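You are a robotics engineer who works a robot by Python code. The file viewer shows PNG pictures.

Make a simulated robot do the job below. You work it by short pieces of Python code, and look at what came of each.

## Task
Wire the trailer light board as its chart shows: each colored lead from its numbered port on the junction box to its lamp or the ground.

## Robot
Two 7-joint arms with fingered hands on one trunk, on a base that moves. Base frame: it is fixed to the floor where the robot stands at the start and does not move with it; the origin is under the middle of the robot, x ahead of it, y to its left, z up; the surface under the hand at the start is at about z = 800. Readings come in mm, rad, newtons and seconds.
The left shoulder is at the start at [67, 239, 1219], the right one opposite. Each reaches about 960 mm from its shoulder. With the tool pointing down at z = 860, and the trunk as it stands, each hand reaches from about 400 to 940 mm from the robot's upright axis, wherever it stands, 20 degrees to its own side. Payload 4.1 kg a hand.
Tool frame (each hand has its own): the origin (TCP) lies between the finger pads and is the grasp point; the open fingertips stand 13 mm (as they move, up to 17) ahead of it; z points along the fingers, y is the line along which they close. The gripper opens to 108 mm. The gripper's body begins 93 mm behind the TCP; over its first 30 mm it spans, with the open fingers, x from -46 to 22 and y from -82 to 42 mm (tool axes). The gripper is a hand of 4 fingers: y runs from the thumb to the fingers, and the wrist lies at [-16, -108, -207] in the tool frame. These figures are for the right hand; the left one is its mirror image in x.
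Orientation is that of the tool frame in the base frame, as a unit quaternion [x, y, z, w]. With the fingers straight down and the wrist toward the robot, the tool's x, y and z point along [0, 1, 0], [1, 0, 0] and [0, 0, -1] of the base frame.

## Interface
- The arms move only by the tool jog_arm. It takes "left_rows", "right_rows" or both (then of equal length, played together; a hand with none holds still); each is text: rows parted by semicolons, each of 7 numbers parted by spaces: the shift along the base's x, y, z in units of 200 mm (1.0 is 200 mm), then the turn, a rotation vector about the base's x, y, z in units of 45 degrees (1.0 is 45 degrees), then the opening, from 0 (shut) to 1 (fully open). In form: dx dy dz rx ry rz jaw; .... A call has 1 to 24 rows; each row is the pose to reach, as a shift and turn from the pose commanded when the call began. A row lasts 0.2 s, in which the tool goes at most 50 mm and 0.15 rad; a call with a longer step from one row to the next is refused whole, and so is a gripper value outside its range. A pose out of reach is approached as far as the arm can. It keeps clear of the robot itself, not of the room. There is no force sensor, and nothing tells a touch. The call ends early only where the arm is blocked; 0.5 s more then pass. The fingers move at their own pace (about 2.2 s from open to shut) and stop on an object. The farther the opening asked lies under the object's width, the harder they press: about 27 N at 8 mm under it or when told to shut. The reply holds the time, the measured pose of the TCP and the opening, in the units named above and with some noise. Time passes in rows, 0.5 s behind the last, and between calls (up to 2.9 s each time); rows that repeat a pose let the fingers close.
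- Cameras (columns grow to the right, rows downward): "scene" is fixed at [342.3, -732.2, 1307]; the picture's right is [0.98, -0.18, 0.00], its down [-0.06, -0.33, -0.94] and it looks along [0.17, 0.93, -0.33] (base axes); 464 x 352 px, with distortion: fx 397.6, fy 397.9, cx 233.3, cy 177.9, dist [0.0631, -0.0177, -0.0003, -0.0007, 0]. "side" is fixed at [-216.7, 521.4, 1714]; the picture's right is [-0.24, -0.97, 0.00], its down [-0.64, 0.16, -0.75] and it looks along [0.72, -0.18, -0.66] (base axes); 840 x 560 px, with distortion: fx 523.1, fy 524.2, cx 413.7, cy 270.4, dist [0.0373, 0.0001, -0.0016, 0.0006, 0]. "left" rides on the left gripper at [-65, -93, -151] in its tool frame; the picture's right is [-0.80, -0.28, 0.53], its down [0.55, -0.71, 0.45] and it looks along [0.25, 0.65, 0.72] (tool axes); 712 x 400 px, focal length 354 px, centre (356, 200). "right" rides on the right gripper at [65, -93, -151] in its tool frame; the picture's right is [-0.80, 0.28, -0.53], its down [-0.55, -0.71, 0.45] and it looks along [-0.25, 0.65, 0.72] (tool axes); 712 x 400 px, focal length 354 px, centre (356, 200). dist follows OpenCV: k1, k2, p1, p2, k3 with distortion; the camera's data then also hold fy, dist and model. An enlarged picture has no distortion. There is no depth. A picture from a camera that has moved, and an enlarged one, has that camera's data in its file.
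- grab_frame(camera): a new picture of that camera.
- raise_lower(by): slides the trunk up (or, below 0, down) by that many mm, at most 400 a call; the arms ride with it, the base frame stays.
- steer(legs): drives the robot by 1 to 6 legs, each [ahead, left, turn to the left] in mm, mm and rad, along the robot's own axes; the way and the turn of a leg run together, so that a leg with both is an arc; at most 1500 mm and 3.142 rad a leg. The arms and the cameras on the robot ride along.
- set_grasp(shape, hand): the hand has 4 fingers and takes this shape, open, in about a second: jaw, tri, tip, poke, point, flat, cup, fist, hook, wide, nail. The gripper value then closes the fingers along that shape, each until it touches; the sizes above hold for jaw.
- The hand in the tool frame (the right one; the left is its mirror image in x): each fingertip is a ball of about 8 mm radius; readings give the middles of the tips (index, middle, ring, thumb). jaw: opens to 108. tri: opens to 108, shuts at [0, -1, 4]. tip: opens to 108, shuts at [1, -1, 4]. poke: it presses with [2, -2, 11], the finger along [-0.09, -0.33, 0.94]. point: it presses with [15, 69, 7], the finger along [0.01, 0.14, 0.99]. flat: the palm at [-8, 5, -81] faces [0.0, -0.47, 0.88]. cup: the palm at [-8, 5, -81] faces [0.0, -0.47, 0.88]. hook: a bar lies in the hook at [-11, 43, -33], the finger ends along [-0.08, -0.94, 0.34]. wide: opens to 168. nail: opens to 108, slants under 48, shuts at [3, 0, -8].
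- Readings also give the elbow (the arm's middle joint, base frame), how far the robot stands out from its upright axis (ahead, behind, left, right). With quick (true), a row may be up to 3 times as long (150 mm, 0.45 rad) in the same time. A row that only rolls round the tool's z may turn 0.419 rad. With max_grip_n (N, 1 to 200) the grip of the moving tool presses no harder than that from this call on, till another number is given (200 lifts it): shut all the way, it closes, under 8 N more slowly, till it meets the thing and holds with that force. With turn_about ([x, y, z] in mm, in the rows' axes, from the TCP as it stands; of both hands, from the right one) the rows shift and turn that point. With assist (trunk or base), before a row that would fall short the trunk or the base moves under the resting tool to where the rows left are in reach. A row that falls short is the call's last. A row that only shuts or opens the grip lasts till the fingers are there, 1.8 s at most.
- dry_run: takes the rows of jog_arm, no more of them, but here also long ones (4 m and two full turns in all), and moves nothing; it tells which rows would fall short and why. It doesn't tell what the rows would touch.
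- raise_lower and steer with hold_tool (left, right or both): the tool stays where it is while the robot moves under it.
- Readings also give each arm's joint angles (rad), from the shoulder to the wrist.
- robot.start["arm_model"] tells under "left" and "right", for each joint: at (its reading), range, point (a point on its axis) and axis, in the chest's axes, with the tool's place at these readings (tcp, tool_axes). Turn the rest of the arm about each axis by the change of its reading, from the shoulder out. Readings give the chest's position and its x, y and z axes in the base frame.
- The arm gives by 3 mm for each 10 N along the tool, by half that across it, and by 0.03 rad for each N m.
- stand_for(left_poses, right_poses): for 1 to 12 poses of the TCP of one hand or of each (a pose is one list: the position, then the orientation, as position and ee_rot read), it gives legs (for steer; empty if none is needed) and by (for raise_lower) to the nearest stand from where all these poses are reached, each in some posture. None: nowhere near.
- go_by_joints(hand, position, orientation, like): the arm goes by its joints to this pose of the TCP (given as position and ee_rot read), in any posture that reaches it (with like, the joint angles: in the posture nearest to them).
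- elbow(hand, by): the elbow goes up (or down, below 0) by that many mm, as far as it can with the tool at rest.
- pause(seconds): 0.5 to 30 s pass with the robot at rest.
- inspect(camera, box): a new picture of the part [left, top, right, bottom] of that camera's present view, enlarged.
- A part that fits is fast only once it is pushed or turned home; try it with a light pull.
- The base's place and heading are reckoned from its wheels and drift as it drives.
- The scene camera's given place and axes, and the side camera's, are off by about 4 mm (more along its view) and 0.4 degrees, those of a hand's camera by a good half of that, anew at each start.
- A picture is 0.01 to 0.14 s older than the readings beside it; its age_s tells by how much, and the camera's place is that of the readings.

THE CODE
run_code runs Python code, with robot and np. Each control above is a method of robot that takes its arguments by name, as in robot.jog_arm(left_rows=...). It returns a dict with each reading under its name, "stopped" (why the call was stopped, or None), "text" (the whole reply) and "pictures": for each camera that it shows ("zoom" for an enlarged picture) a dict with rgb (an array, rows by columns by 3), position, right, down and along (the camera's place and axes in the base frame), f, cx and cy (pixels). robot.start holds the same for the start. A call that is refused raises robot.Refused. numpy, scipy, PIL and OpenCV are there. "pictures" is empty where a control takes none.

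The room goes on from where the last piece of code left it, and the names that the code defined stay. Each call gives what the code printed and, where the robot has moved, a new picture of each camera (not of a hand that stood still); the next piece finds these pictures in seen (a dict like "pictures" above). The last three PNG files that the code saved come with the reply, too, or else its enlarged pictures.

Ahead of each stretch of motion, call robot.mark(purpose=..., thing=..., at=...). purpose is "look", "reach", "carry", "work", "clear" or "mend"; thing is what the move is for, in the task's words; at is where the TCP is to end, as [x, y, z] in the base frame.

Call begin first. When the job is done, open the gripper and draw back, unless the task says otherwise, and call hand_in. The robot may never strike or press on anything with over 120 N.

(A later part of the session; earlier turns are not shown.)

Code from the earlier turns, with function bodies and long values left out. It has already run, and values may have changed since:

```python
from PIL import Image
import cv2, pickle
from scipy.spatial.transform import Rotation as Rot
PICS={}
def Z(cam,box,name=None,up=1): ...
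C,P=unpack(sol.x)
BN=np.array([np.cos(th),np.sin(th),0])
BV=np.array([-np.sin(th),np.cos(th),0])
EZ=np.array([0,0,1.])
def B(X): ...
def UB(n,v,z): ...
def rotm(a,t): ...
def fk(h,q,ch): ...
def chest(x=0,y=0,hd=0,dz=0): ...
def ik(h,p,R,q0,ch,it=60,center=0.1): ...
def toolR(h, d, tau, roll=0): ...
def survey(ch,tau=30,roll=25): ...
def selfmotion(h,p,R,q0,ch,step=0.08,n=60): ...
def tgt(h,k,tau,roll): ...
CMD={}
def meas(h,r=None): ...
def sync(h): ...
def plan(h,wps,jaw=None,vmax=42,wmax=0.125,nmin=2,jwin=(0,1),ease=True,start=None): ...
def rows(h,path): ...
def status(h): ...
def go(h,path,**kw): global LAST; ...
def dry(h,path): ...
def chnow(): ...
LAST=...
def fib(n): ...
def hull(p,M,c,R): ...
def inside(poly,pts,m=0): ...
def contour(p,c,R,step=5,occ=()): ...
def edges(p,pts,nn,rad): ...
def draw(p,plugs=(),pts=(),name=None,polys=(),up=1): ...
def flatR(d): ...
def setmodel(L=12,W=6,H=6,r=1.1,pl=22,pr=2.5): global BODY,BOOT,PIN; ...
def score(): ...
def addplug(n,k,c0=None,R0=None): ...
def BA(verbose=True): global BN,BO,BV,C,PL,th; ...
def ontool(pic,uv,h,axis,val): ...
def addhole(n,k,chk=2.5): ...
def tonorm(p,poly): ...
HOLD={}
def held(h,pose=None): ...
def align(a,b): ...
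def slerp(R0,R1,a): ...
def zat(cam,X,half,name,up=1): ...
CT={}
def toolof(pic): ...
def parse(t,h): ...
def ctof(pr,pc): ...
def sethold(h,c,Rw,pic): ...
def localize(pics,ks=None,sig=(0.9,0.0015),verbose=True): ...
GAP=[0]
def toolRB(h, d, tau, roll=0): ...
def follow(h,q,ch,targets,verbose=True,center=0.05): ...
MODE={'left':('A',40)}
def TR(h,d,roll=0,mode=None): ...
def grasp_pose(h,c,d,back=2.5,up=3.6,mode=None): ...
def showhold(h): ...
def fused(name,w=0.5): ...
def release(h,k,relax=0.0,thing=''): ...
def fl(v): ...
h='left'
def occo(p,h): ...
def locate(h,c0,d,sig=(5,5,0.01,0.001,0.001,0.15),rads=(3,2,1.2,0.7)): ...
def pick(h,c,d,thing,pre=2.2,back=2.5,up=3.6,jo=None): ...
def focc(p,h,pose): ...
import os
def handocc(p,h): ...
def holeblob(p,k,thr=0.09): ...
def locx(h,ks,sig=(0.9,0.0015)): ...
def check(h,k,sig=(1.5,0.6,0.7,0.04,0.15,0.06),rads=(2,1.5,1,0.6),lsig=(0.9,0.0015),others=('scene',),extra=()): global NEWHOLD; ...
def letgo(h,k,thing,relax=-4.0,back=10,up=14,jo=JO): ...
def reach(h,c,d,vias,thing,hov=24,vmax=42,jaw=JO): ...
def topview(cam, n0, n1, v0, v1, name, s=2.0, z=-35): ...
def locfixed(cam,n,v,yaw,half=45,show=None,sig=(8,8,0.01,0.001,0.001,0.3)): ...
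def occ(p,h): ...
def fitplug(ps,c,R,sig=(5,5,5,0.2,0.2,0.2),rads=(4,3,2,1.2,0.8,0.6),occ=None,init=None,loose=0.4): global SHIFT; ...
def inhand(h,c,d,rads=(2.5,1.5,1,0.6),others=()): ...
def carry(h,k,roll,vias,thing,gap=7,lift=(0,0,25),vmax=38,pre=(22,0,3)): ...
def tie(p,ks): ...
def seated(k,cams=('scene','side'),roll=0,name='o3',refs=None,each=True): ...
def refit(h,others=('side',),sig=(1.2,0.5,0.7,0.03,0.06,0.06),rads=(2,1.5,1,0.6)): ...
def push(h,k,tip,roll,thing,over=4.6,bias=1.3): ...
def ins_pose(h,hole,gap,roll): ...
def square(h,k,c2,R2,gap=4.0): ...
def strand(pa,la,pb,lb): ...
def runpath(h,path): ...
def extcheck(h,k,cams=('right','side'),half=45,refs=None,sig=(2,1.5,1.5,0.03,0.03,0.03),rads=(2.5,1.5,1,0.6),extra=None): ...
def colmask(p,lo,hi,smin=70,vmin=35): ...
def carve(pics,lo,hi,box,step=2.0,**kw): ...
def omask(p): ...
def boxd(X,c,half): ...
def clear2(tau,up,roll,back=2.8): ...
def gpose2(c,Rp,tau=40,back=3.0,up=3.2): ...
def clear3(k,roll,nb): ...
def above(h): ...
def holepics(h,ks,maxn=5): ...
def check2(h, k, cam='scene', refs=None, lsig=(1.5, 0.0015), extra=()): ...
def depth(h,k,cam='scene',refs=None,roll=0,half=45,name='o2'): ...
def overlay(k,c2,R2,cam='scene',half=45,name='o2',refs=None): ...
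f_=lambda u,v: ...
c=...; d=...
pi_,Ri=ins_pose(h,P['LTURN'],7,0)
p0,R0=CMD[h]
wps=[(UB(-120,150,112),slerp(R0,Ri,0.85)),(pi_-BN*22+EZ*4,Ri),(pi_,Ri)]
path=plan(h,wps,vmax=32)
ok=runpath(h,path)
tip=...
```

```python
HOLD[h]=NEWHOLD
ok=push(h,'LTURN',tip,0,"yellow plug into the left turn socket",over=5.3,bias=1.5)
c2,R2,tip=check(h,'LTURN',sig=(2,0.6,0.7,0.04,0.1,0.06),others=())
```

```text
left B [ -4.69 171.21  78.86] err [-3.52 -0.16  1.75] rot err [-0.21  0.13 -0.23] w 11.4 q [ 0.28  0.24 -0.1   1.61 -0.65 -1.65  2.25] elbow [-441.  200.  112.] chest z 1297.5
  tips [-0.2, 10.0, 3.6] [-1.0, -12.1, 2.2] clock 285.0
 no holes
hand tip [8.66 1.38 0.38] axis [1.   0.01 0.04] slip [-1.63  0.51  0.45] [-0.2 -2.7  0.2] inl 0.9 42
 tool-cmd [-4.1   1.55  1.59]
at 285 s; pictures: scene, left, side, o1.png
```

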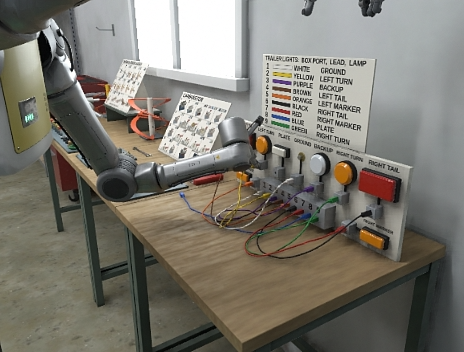

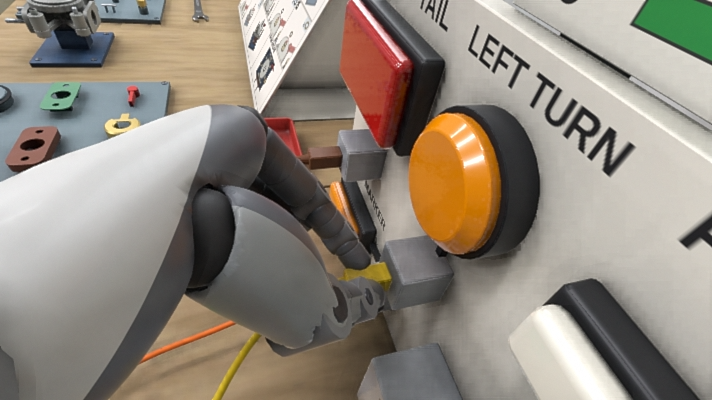

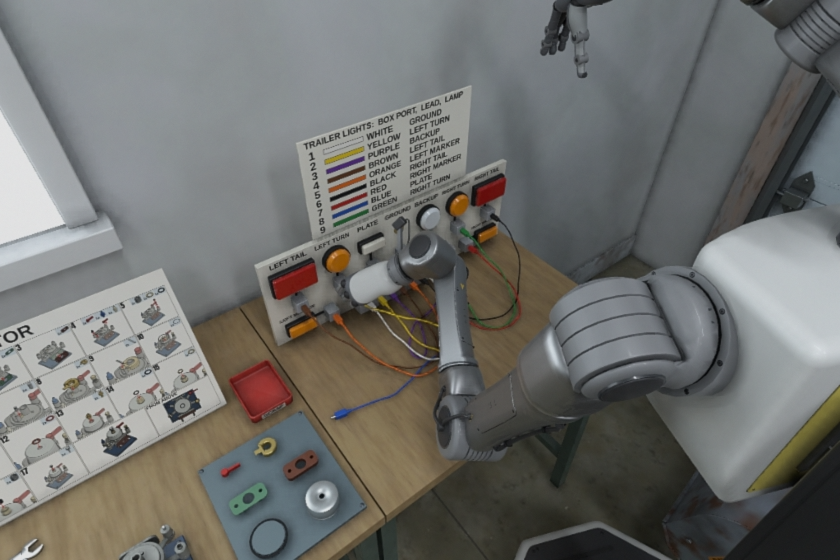

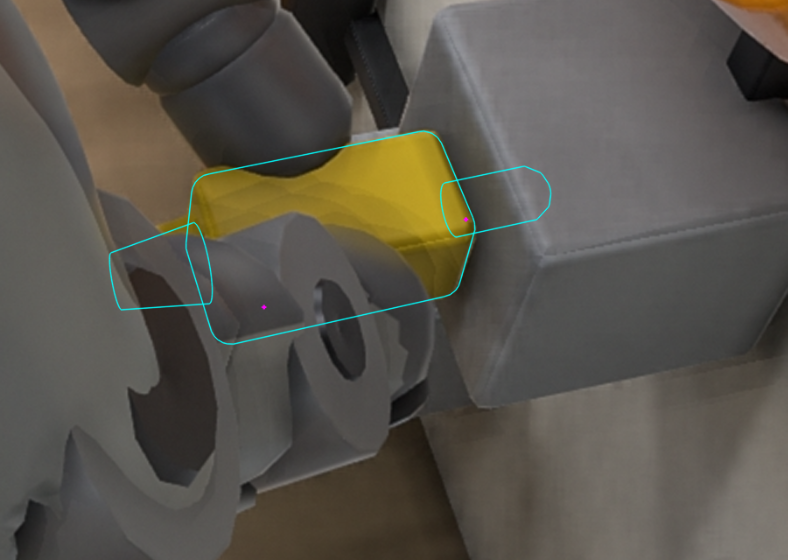

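```python
Z(h,[340,235,440,305],'a1'); A_=PICS['a1']['rgb'].copy()
p0,R0=CMD[h]; p1=p0+BN*1.3-EZ*0.3
robot.mark(purpose="work",thing="yellow plug into the left turn socket",at=fl(p1))
ok=go(h,[(p1,R0,0.0)])
Z(h,[340,235,440,305],'a1'); B_=PICS['a1']['rgb']; os.remove('a1.png')
Image.fromarray(np.clip(np.hstack([A_,B_]).astype(float)*1.5,0,255).astype(np.uint8)).save('o2.png')
def shiftof(A,B_,box):
    x0,y0,x1,y1=box; a=A[y0:y1,x0:x1].astype(np.float32); m=cv2.matchTemplate(B_[max(0,y0-25):y1+25,max(0,x0-25):x1+25].astype(np.float32),a,cv2.TM_CCOEFF_NORMED); j=np.unravel_index(m.argmax(),m.shape); return j[1]-min(25,x0),j[0]-min(25,y0),round(float(m.max()),3)
print('cube',shiftof(A_,B_,(380,210,470,300)),'plug',shiftof(A_,B_,(280,140,335,200)),'px/mm',PICS['a1']['f']/188)
```

```text
left B [ -4.26 171.46  78.86] err [-4.39  0.09  2.05] rot err [-0.21  0.13 -0.23] w 12.0 q [ 0.28  0.24 -0.1   1.61 -0.64 -1.65  2.25] elbow [-441.  200.  112.] chest z 1297.4
  tips [-0.4, 8.3, 3.3] [-1.0, -12.1, 2.2] clock 285.7
cube (np.int64(-3), np.int64(4), 0.987) plug (np.int64(-3), np.int64(2), 0.992) px/mm 10.753191489361702
at 286 s; pictures: scene, side, o2.png
```

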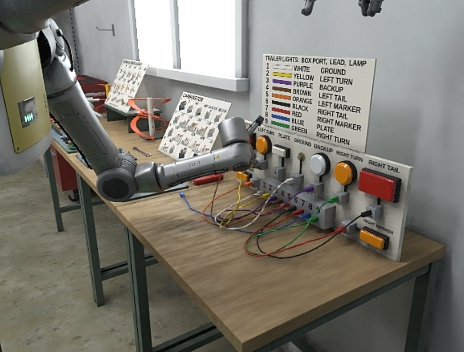

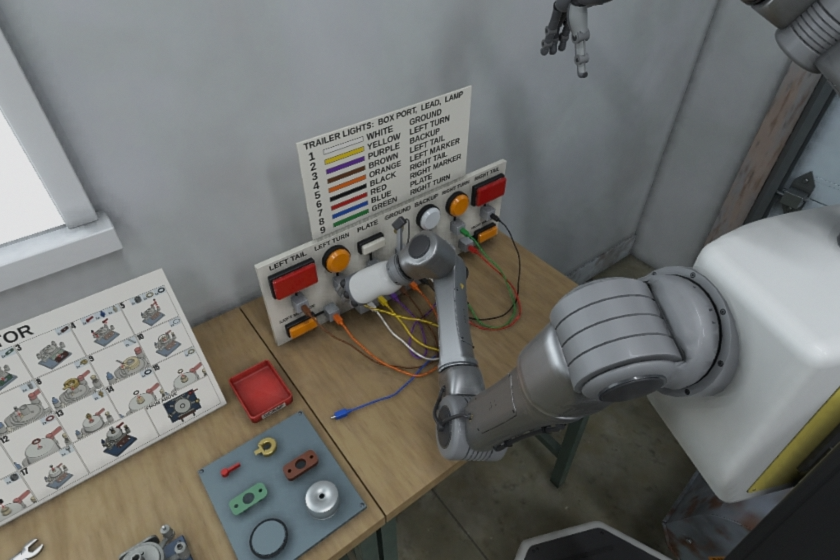

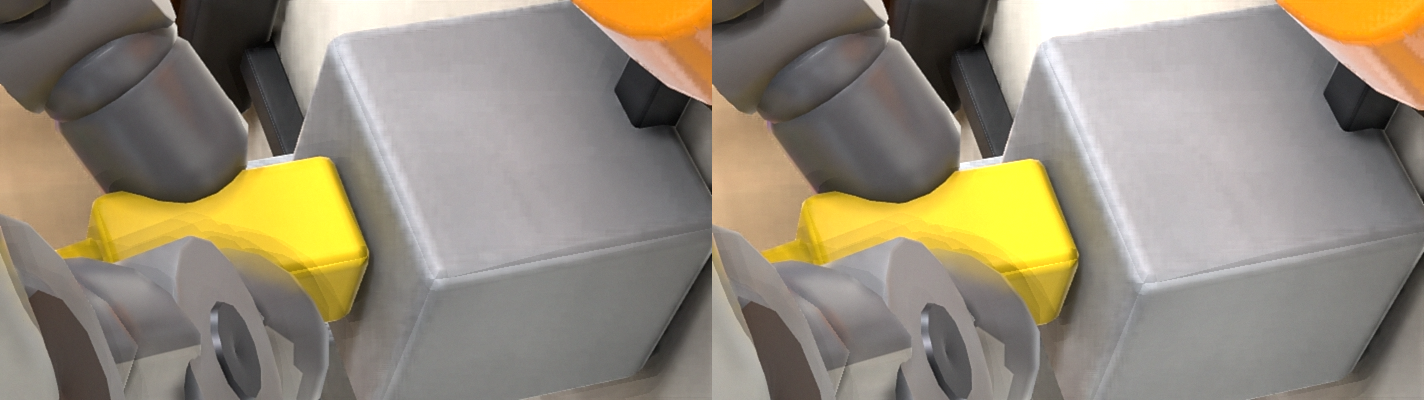

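```python
ok=letgo(h,'LTURN',"yellow plug in the left turn socket",relax=-5.8,back=10,up=16,jo=0.23)
Z('scene',[170,175,310,280],'a1',2); topview('side',-330,20,-60,400,'t1',s=2.4); Z(h,[300,200,500,350],'a2')
```

```text
left B [-26.29 171.18  88.26] err [ 0.04 -0.09 -0.48] rot err [-0.21  0.13 -0.23] w 25.4 q [ 0.24  0.23 -0.12  1.71 -0.66 -1.7   2.23] elbow [-455.  205.  108.] chest z 1298.0
  tips [0.6, 20.3, 4.8] [0.4, -20.8, 2.7] clock 287.9
at 288 s; pictures: scene, left, side, a1.png, t1.png, a2.png
```

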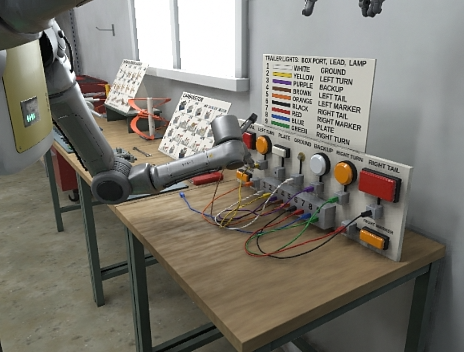

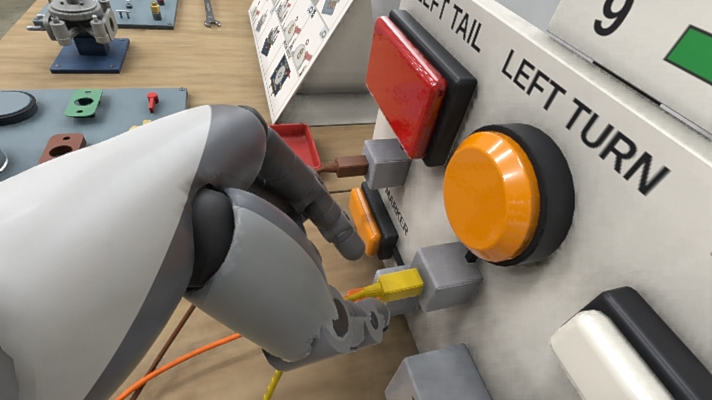

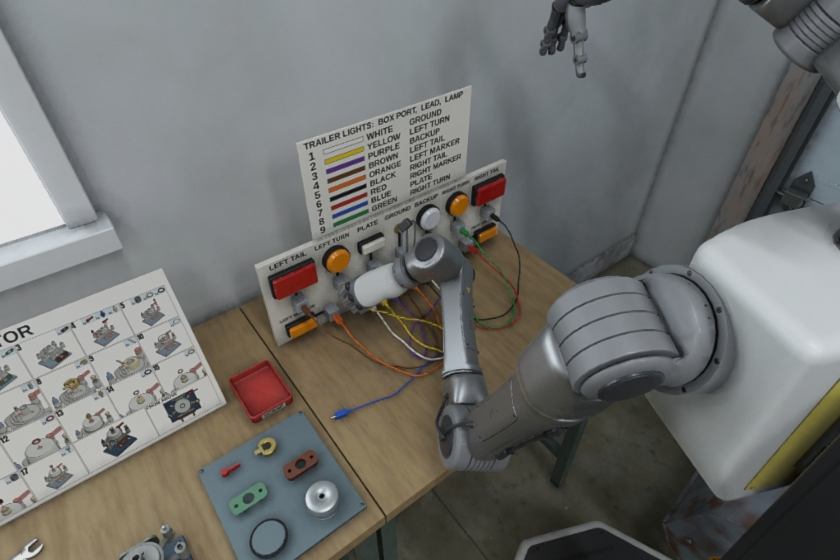

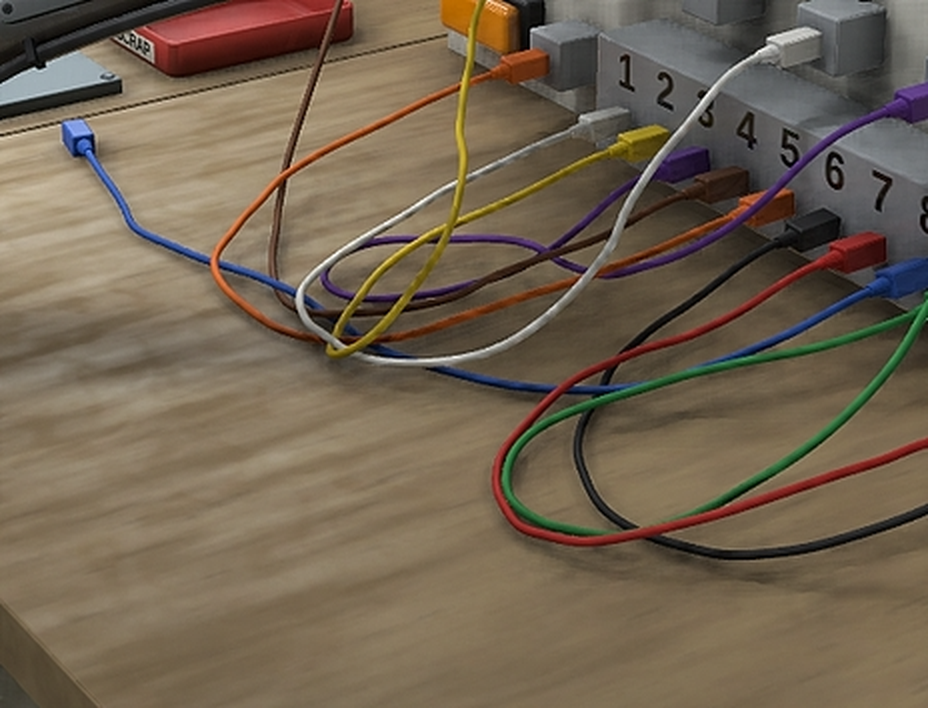

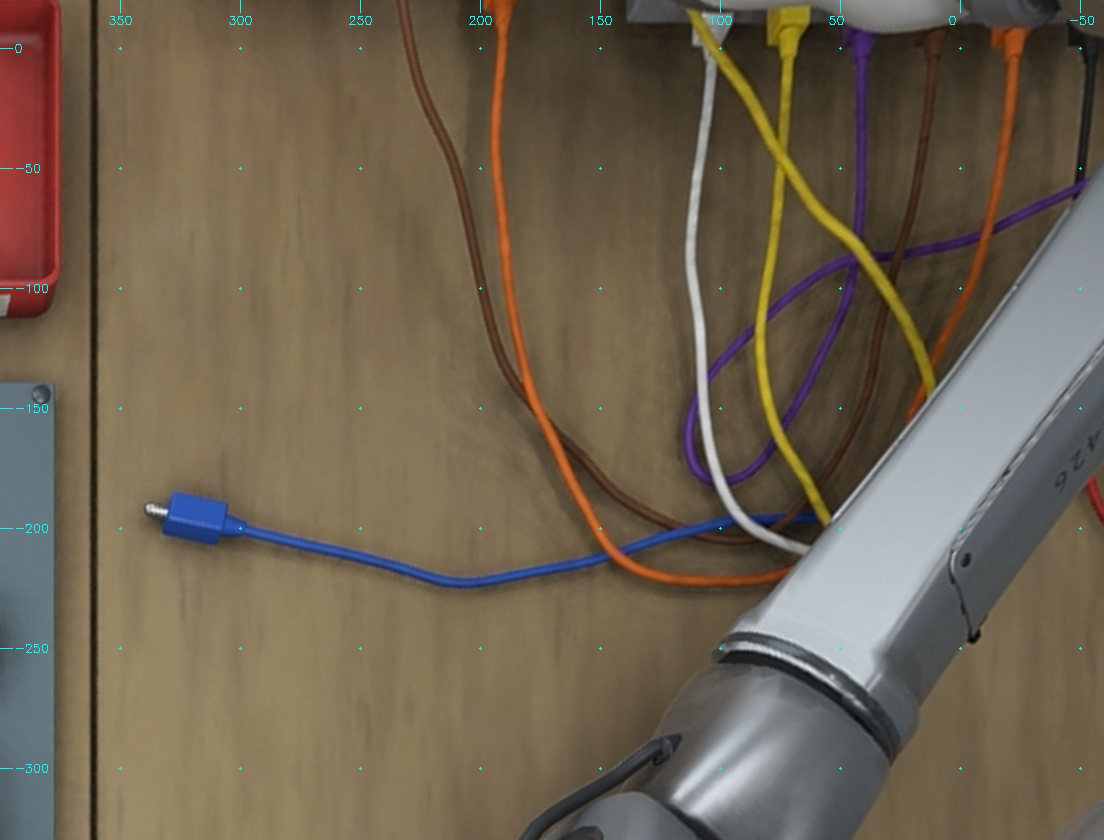

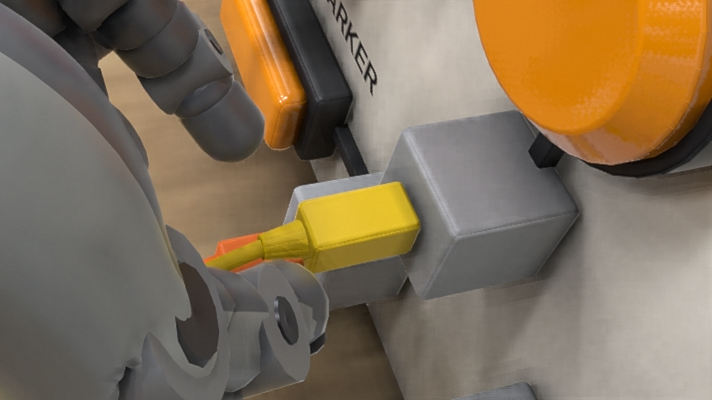

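```python
c,d=locfixed('side',-196.5,320,82,show='o1')
MODE[h]=('B',45)
pg,Rg=grasp_pose(h,c,d); p0,R0=CMD[h]
q=np.array(LAST['left_joint angles']); ch=chnow()
Rm=toolR(h,-BV,10); Rm2=toolR(h,-BV,-24)
vias=[(-62,176,118,slerp(R0,Rm,0.1)),(-135,225,88,Rm),(-178,282,45,Rm2)]
T=[('v%d'%i,UB(*v[:3]),slerp(R0,Rg,v[3]) if np.isscalar(v[3]) else v[3]) for i,v in enumerate(vias)]+[('g',pg,Rg)]
Ri=TR(h,BN,0)
cv=[(-205,295,25,0.04),(-210,225,90,0.25),(-170,135,122,0.6),(-90,88,105,0.95),(-40,82,82,1),(-3,82,79,1)]
T+=[('c%d'%i,UB(*v[:3]),slerp(Rg,Ri,v[3])) for i,v in enumerate(cv)]
follow(h,q,ch,T)
r=robot.dry_run(left_rows=rows(h,[(t[1],t[2],0.22) for t in T])); print(r['text'])
for t in T[:4]: print(B(t[1]+t[2]@CT[h][0]).round(0))
```

```text
plug [-197.32  319.61  -33.  ] yaw 78.8 inl 0.8
v0 err 0 mg 0.33 [ 0.19  0.08  0.04  1.89 -0.76 -1.59  1.85] elbow [-494.  162.   90.]
v1 err 0 mg 0.3 [-0.16  0.72  0.07  2.21  0.47 -1.35  0.78] elbow [-528.  424.  173.]
v2 err 0 mg 0.29 [-0.18  0.83 -0.3   2.19 -0.04 -1.56  0.81] elbow [-526.  446.  195.]
g err 0 mg 0.34 [-0.25  0.81 -0.51  1.96 -0.44 -1.4   0.74] elbow [-557.  446.  188.]
c0 err 0 mg 0.39 [-0.27  0.77 -0.44  2.13 -0.44 -1.47  0.56] elbow [-567.  441.  181.]
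c1 err 0 mg 0.16 [-0.24  0.74 -0.44  2.35 -0.4  -1.46  0.28] elbow [-562.  431.  173.]
c2 err 0 mg 0.11 [-0.1   0.89 -0.5   2.4  -0.15 -1.21  0.07] elbow [-498.  446.  205.]
c3 err 0 mg 0.14 [ 0.12  1.16 -0.64  2.15  0.23 -0.61 -0.14] elbow [-416.  470.  293.]
c4 err 0 mg 0.39 [ 0.27  1.17 -0.76  1.96  0.35 -0.44 -0.22] elbow [-381.  453.  305.]
c5 err 0 mg 0.57 [ 0.37  1.17 -0.84  1.85  0.44 -0.38 -0.26] elbow [-358.  439.  314.]
left hand would fall short: row 9, 10 (row 9: the arm would meet the robot's body; short by 14.0 mm and 1.606 rad; another posture of the arm reaches the last pose; with assist the robot looks for a place from which the rows are in reach)
left fingertips at the last pose, as now bent (base frame): [[671.0, 364.0, 914.0], [630.0, 374.0, 961.0], [636.0, 378.0, 979.0], [655.0, 401.0, 917.0]]
[-123.   84.  272.]
[-228.  189.  248.]
[-271.  163.  158.]
[-320.  186.   36.]
at 288 s; pictures: scene, side, o1.png
```

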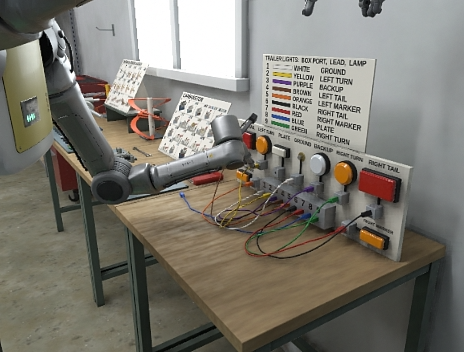

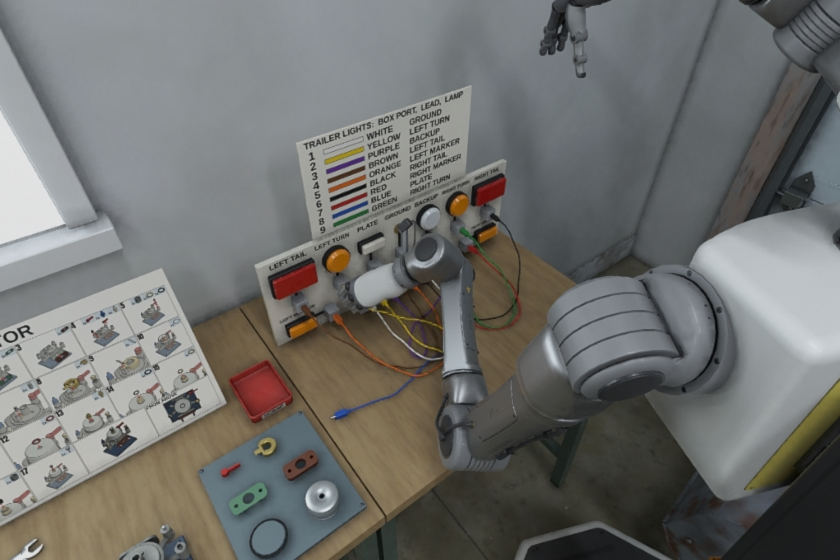

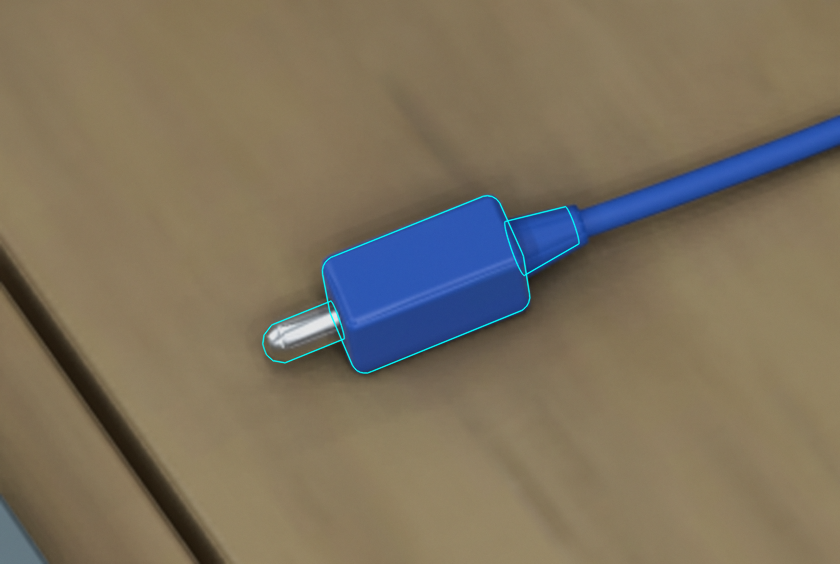

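```python
def chain(cv):
    T2=T[:4]+[('c%d'%i,UB(*v[:3]),slerp(Rg,Ri,v[3])) for i,v in enumerate(cv)]
    r=robot.dry_run(left_rows=rows(h,[(t[1],t[2],0.22) for t in T2])); print(r['text'].split('\n')[0][:250]); return T2
chain([(-195,295,25,0.04),(-185,230,85,0.22),(-140,140,115,0.55),(-85,90,105,0.9),(-40,82,82,1),(-3,82,79,1)])
chain([(-195,295,25,0.04),(-180,240,80,0.4),(-135,150,110,0.8),(-80,92,102,1),(-40,82,82,1),(-3,82,79,1)])
chain([(-195,295,25,0.04),(-180,230,85,0.1),(-130,130,115,0.35),(-85,88,105,0.75),(-40,82,82,1),(-3,82,79,1)])
None
```

```text
left hand would fall short: row 9, 10 (row 9: the arm would meet the robot's body; short by 13.0 mm and 1.571 rad; another posture of the arm reaches the last pose; with assist the robot looks for a place from which the rows are in reach)
left hand would fall short: row 8, 9, 10 (row 8: the arm would meet the robot's body; short by 32.0 mm and 2.409 rad; another posture of the arm reaches the last pose; with assist the robot looks for a place from which the rows are in reach)
left hand would fall short: row 9, 10 (row 9: the arm would meet the robot's body; short by 15.0 mm and 1.745 rad; another posture of the arm reaches the last pose; with assist the robot looks for a place from which the rows are in reach)
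at 288 s; pictures: scene, side
```

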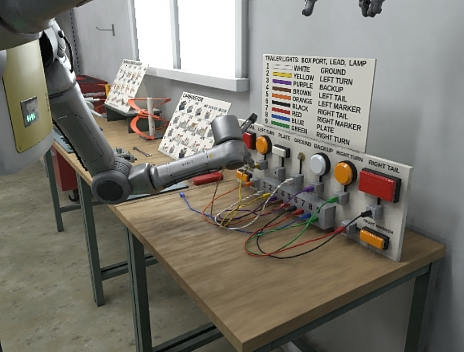

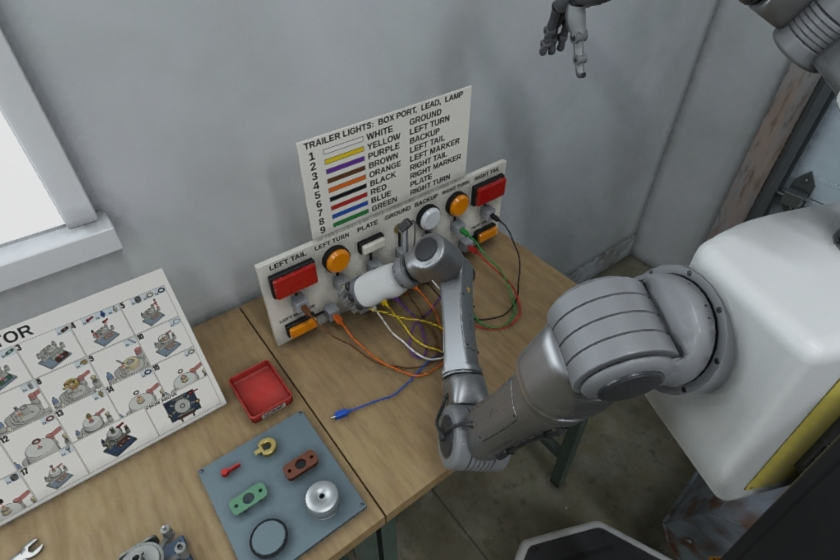

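```python
def rows_u(h,path):
    p0,R0=CMD[h]; prev=np.zeros(3); out=[]
    for p,R,j in path:
        rv=Rot.from_matrix(R@R0.T).as_rotvec(); a=np.linalg.norm(rv); alt=rv*(a-2*np.pi)/max(a,1e-9)
        if np.linalg.norm(alt-prev)<np.linalg.norm(rv-prev): rv=alt
        prev=rv; out.append(' '.join('%.5f'%x for x in np.r_[(p-p0)/200,rv/(np.pi/4),j]))
    return '; '.join(out)
cv=[(-200,295,25,0.04),(-200,228,88,0.24),(-160,138,118,0.58),(-88,89,105,0.93),(-40,82,82,1),(-3,82,79,1)]
T2=T[:4]+[('c%d'%i,UB(*v[:3]),slerp(Rg,Ri,v[3])) for i,v in enumerate(cv)]
print(robot.dry_run(left_rows=rows_u(h,[(t[1],t[2],0.22) for t in T2]))['text'])
```

```text
every row is in reach
left fingertips at the last pose, as now bent (base frame): [[671.0, 364.0, 914.0], [630.0, 374.0, 961.0], [636.0, 378.0, 979.0], [655.0, 401.0, 917.0]]
at 288 s; pictures: scene, side
```

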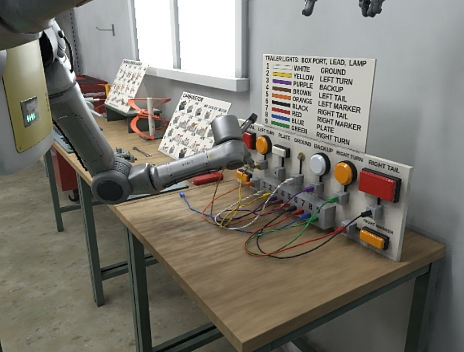

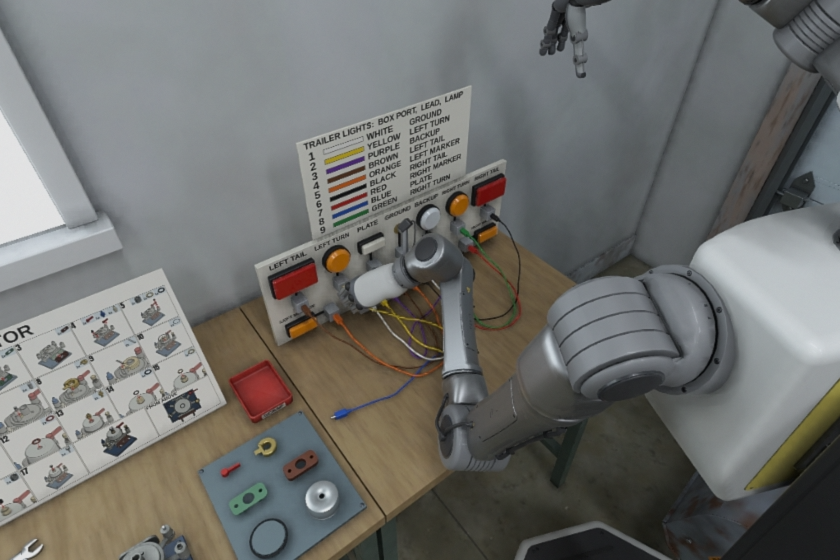

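```python
ok=reach(h,c,d,vias,"blue lead's free plug",jaw=0.2)
if ok:
    cs,ds=c.copy(),d.copy()
    c,d=locate(h,c,d)
    seated('LTURN',cams=('scene','side'),roll=0)
```

```text
left B [-202.06  313.01   -3.84] err [-2.3   0.56 -0.84] rot err [ 0.19  0.29 -0.18] w 22.5 q [-0.14  1.03 -0.73  2.07 -0.33 -1.53  0.94] elbow [-500.  481.  243.] chest z 1297.9
  tips [-0.7, 18.7, 4.5] [0.9, -19.2, 2.8] clock 293.8
plug [-195.9   318.61  -33.  ] yaw 78.1 moved [-0.7  -1.59] inl 0.82 119 cmd-tool [ 0.49 -0.63  1.97]
LTURN ['scene'] depth 9.21 off [-0.26 -0.67] rot [-0.6 -2.5  0. ] inl 0.92 112
LTURN ['side'] depth 9.20 off [ 0.39 -0.18] rot [ 0.6 -2.1 -0. ] inl 0.87 109
LTURN ['scene', 'side'] depth 9.53 off [ 0.09 -0.8 ] rot [ 0.1 -2.6  0.1] inl 0.91 222
at 294 s; pictures: scene, left, side, a.png, o1.png, o3.png
```

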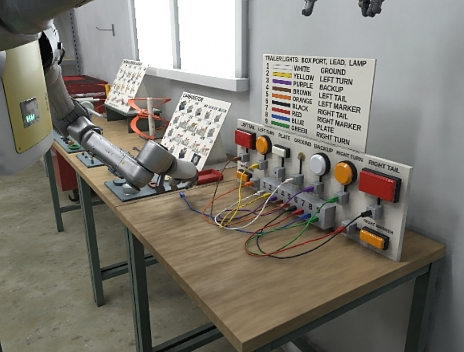

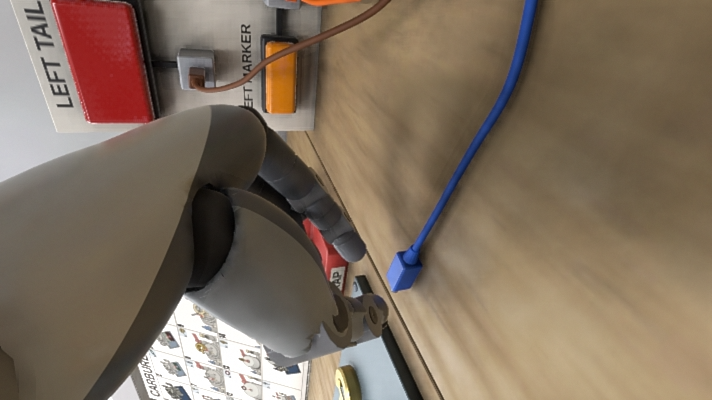

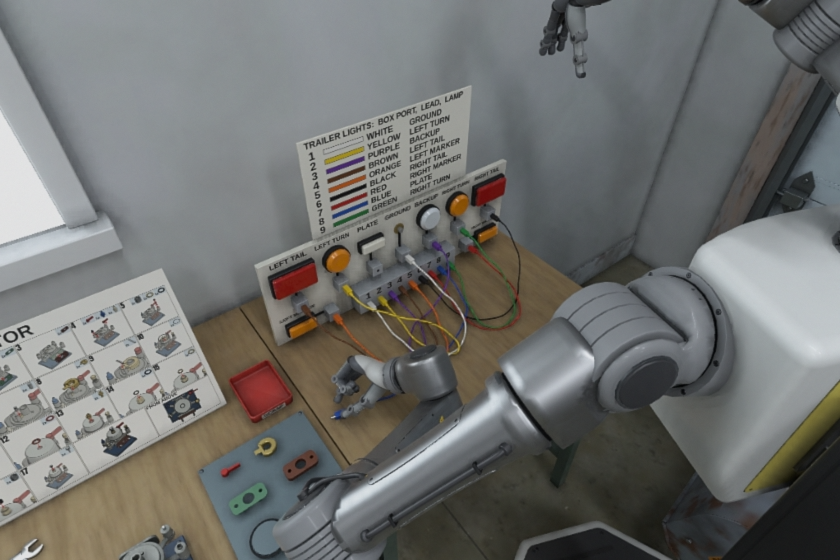

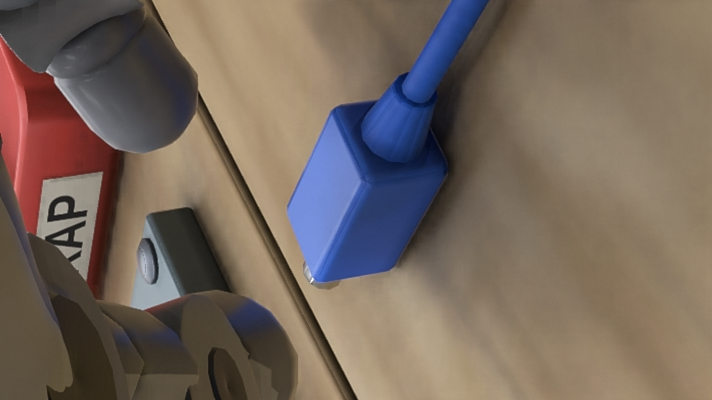

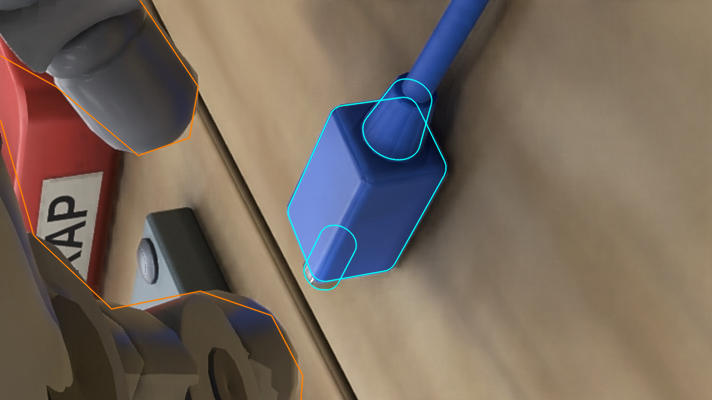

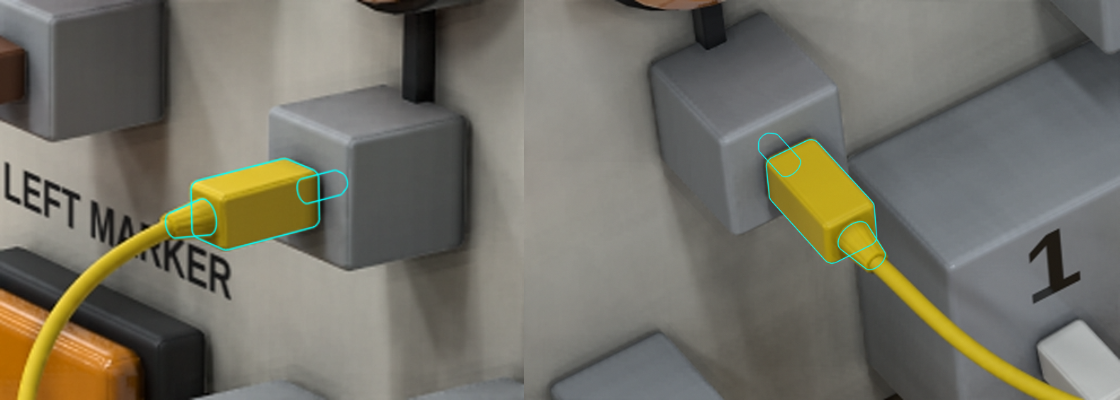

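```python
c=(c+cs)/2; d=(d+ds)/np.linalg.norm(d+ds)
pg,Rg=pick(h,c,d,"blue lead's free plug",pre=2.0,back=5.2,up=3.4)
inhand(h,c,d,others=('side',)); above(h)
```

```text
left B [-198.81  314.03  -25.84] err [-0.22  1.1   1.36] rot err [0.08 0.32 0.26] w 14.0 q [-0.14  1.   -0.74  2.   -0.36 -1.49  0.96] elbow [-505.  474.  233.] chest z 1298.0
  tips [-1.5, 9.7, 2.9] [-1.2, -11.9, 1.7] clock 296.1
 hold: centre [ 4.79 -1.09 -4.57] tip [26.45  0.19 -4.18] rpy [ 0.47 -1.02  3.38]
 fit [-0.37 -0.09 -0.02] shift [-0.85  0.36 -0.47] inl 0.8 170
 tips in plug frame (along, across, above) [-4.   2.4  2. ] gap 21.6
at 296 s; pictures: scene, left, side, o2.png
```

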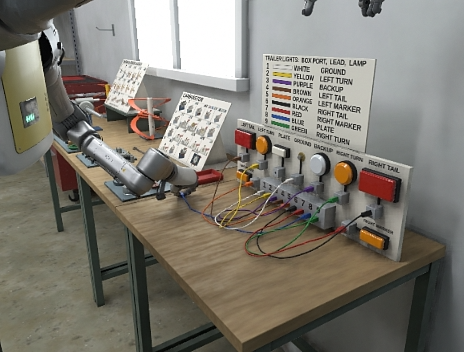

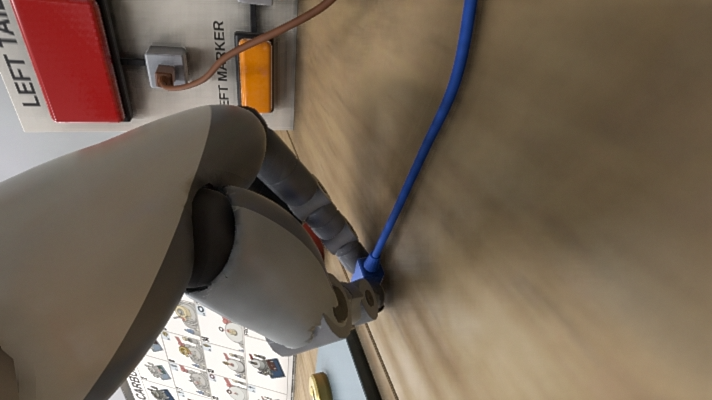

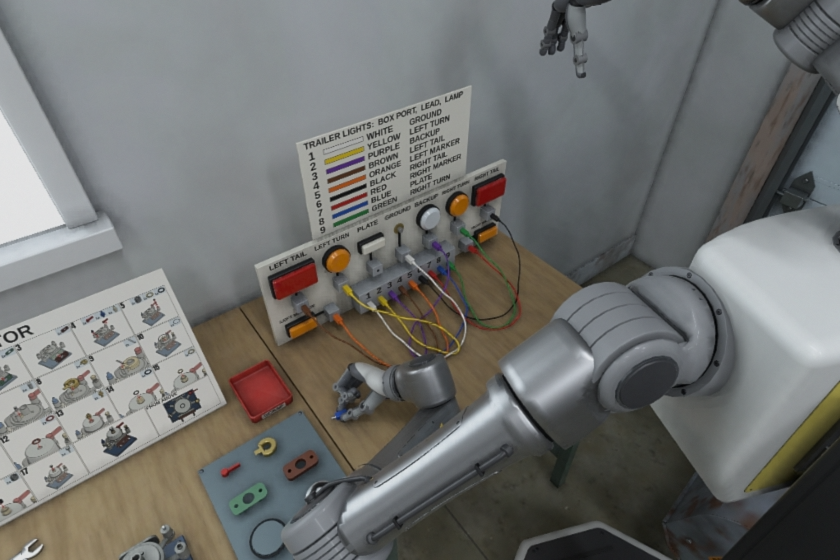

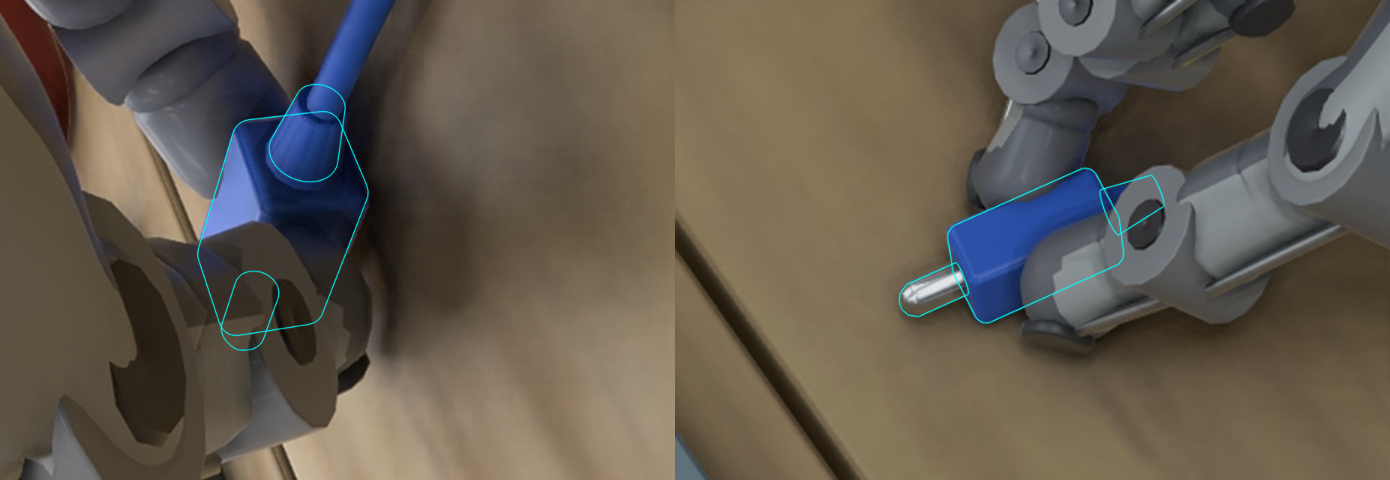

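```python
pi_,Ri=ins_pose(h,P['PLATE'],8,0); p0,R0=CMD[h]
wps=[(p0+EZ*20-BV*2,R0),(UB(-208,285,42),slerp(R0,Ri,0.05)),(UB(-205,222,95),slerp(R0,Ri,0.22))]
path=plan(h,wps,vmax=30); print(len(path))
robot.mark(purpose="carry",thing="blue lead to the plate lamp",at=fl(pi_))
ok=runpath(h,path)
refit(h); above(h)
Z('scene',[160,140,320,262],'a1',2)
```

```text
8
left B [-205.36  222.08   95.06] err [-0.36  0.08  0.06] rot err [ 0.1   0.14 -0.1 ] w 10.1 q [-0.04  1.1  -0.78  2.39 -0.31 -1.61  0.7 ] elbow [-464.  479.  265.] chest z 1298.9
  tips [-1.5, 9.7, 2.9] [-0.1, -11.3, 2.2] clock 298.3
 hold: centre [ 4.71 -1.07 -4.73] tip [26.37  0.1  -4.06] rpy [ 0.88 -1.76  3.09]
 fit [-0.09  0.02 -0.16] shift [-0.77  0.63 -0.63] inl 0.82 156
 tips in plug frame (along, across, above) [-3.3  2.1  2.4] gap 21.0
at 298 s; pictures: scene, left, side, o2.png, a1.png
```

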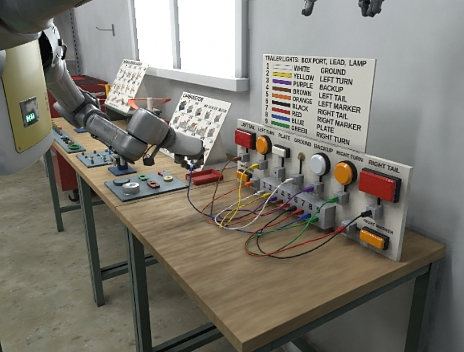

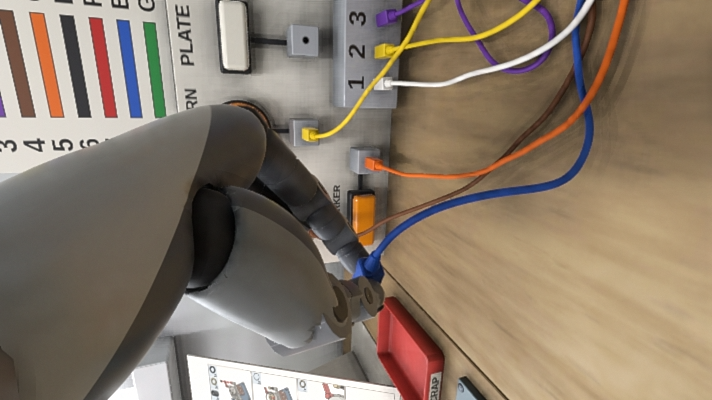

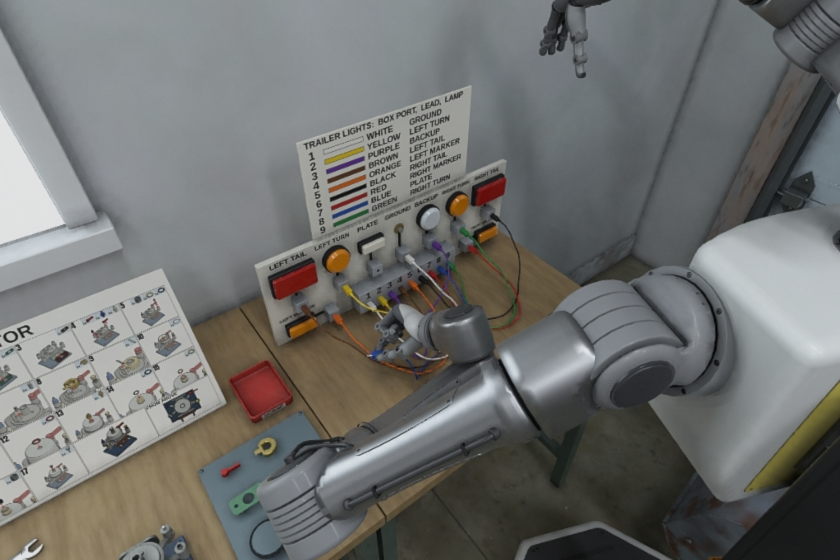

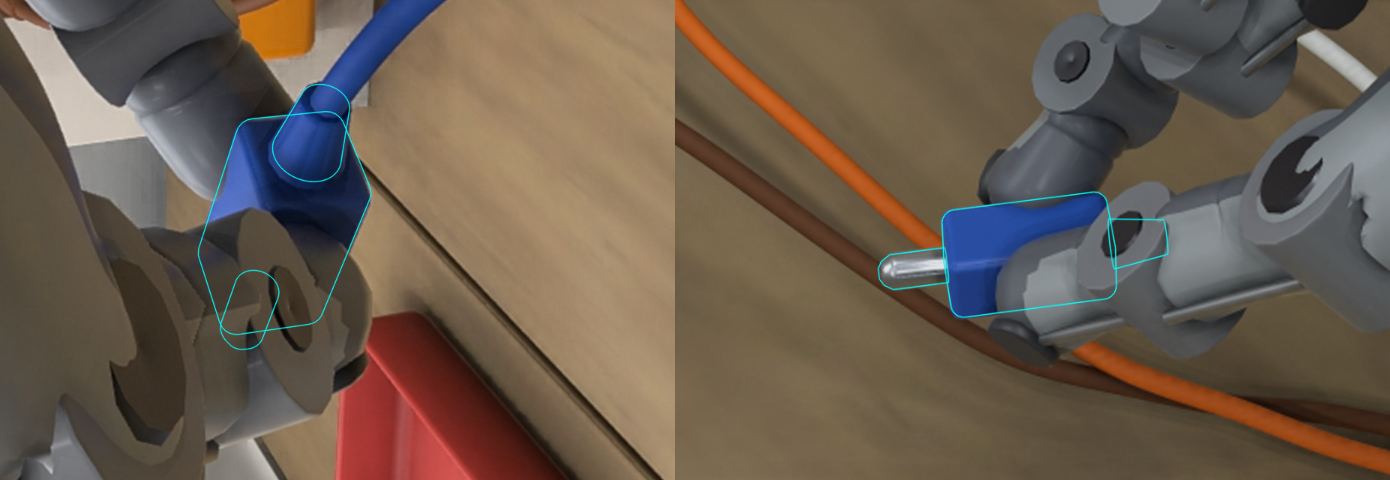

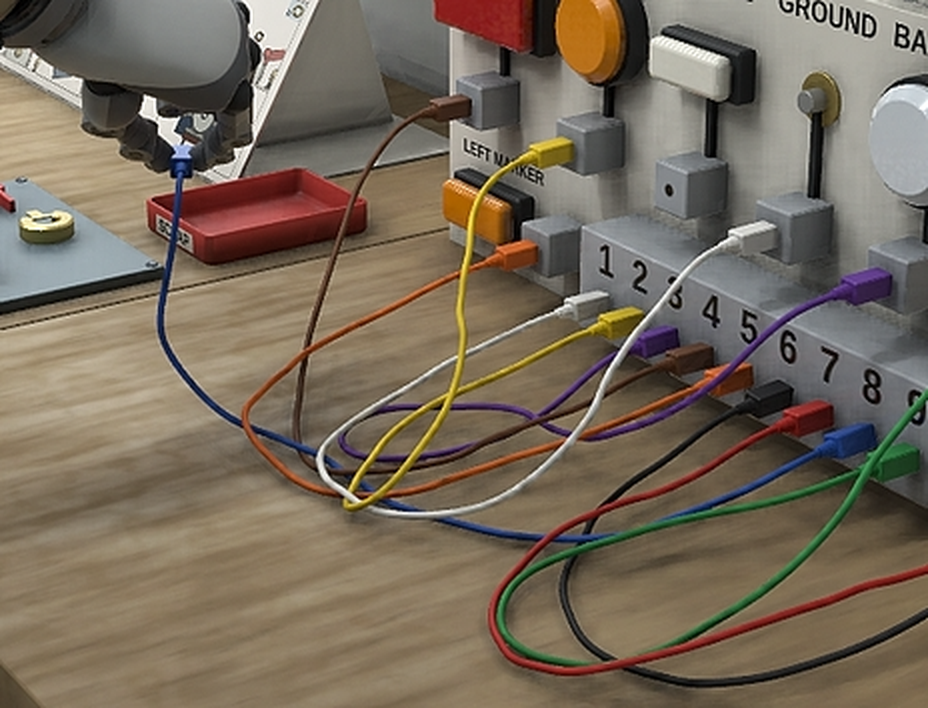

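```python
pi_,Ri=ins_pose(h,P['PLATE'],8,0); p0,R0=CMD[h]
wps=[(UB(-160,140,115),slerp(R0,Ri,0.48)),(UB(-88,90,100),slerp(R0,Ri,0.92)),(pi_-BN*18+EZ*3,Ri),(pi_,Ri)]
path=plan(h,wps,vmax=27); print(len(path)); GAP[0]=8
robot.mark(purpose="carry",thing="blue lead to the plate lamp",at=fl(pi_))
ok=runpath(h,path)
if ok:
    c2,R2,tip=check(h,'PLATE',sig=(1,0.5,0.6,0.04,0.1,0.05),others=(),lsig=(1.5,0.0015)); ps=overlay('PLATE',c2,R2)
    Z('scene',[180,160,320,266],'a1',2)
```

```text
13
left B [-22.74  82.9   78.96] err [-1.15  2.18  0.39] rot err [0.05 0.11 0.22] w 10.1 q [ 0.49  1.29 -1.08  1.86  0.2  -0.25  0.07] elbow [-343.  449.  362.] chest z 1298.3
  tips [-1.5, 9.7, 2.9] [-1.0, -12.6, 2.4] clock 301.4
 no holes
hand tip [-9.34  0.02 -2.55] axis [ 1.   -0.01 -0.  ] slip [ 0.08  0.08 -0.18] [ 1.6  0.1 -0.5] inl 0.82 68
 tool-cmd [-2.03  2.63 -2.03]
  [('PLATE', array([-1.2,  0.9]))]
at 301 s; pictures: scene, left, side, o1.png, o2.png, a1.png
```

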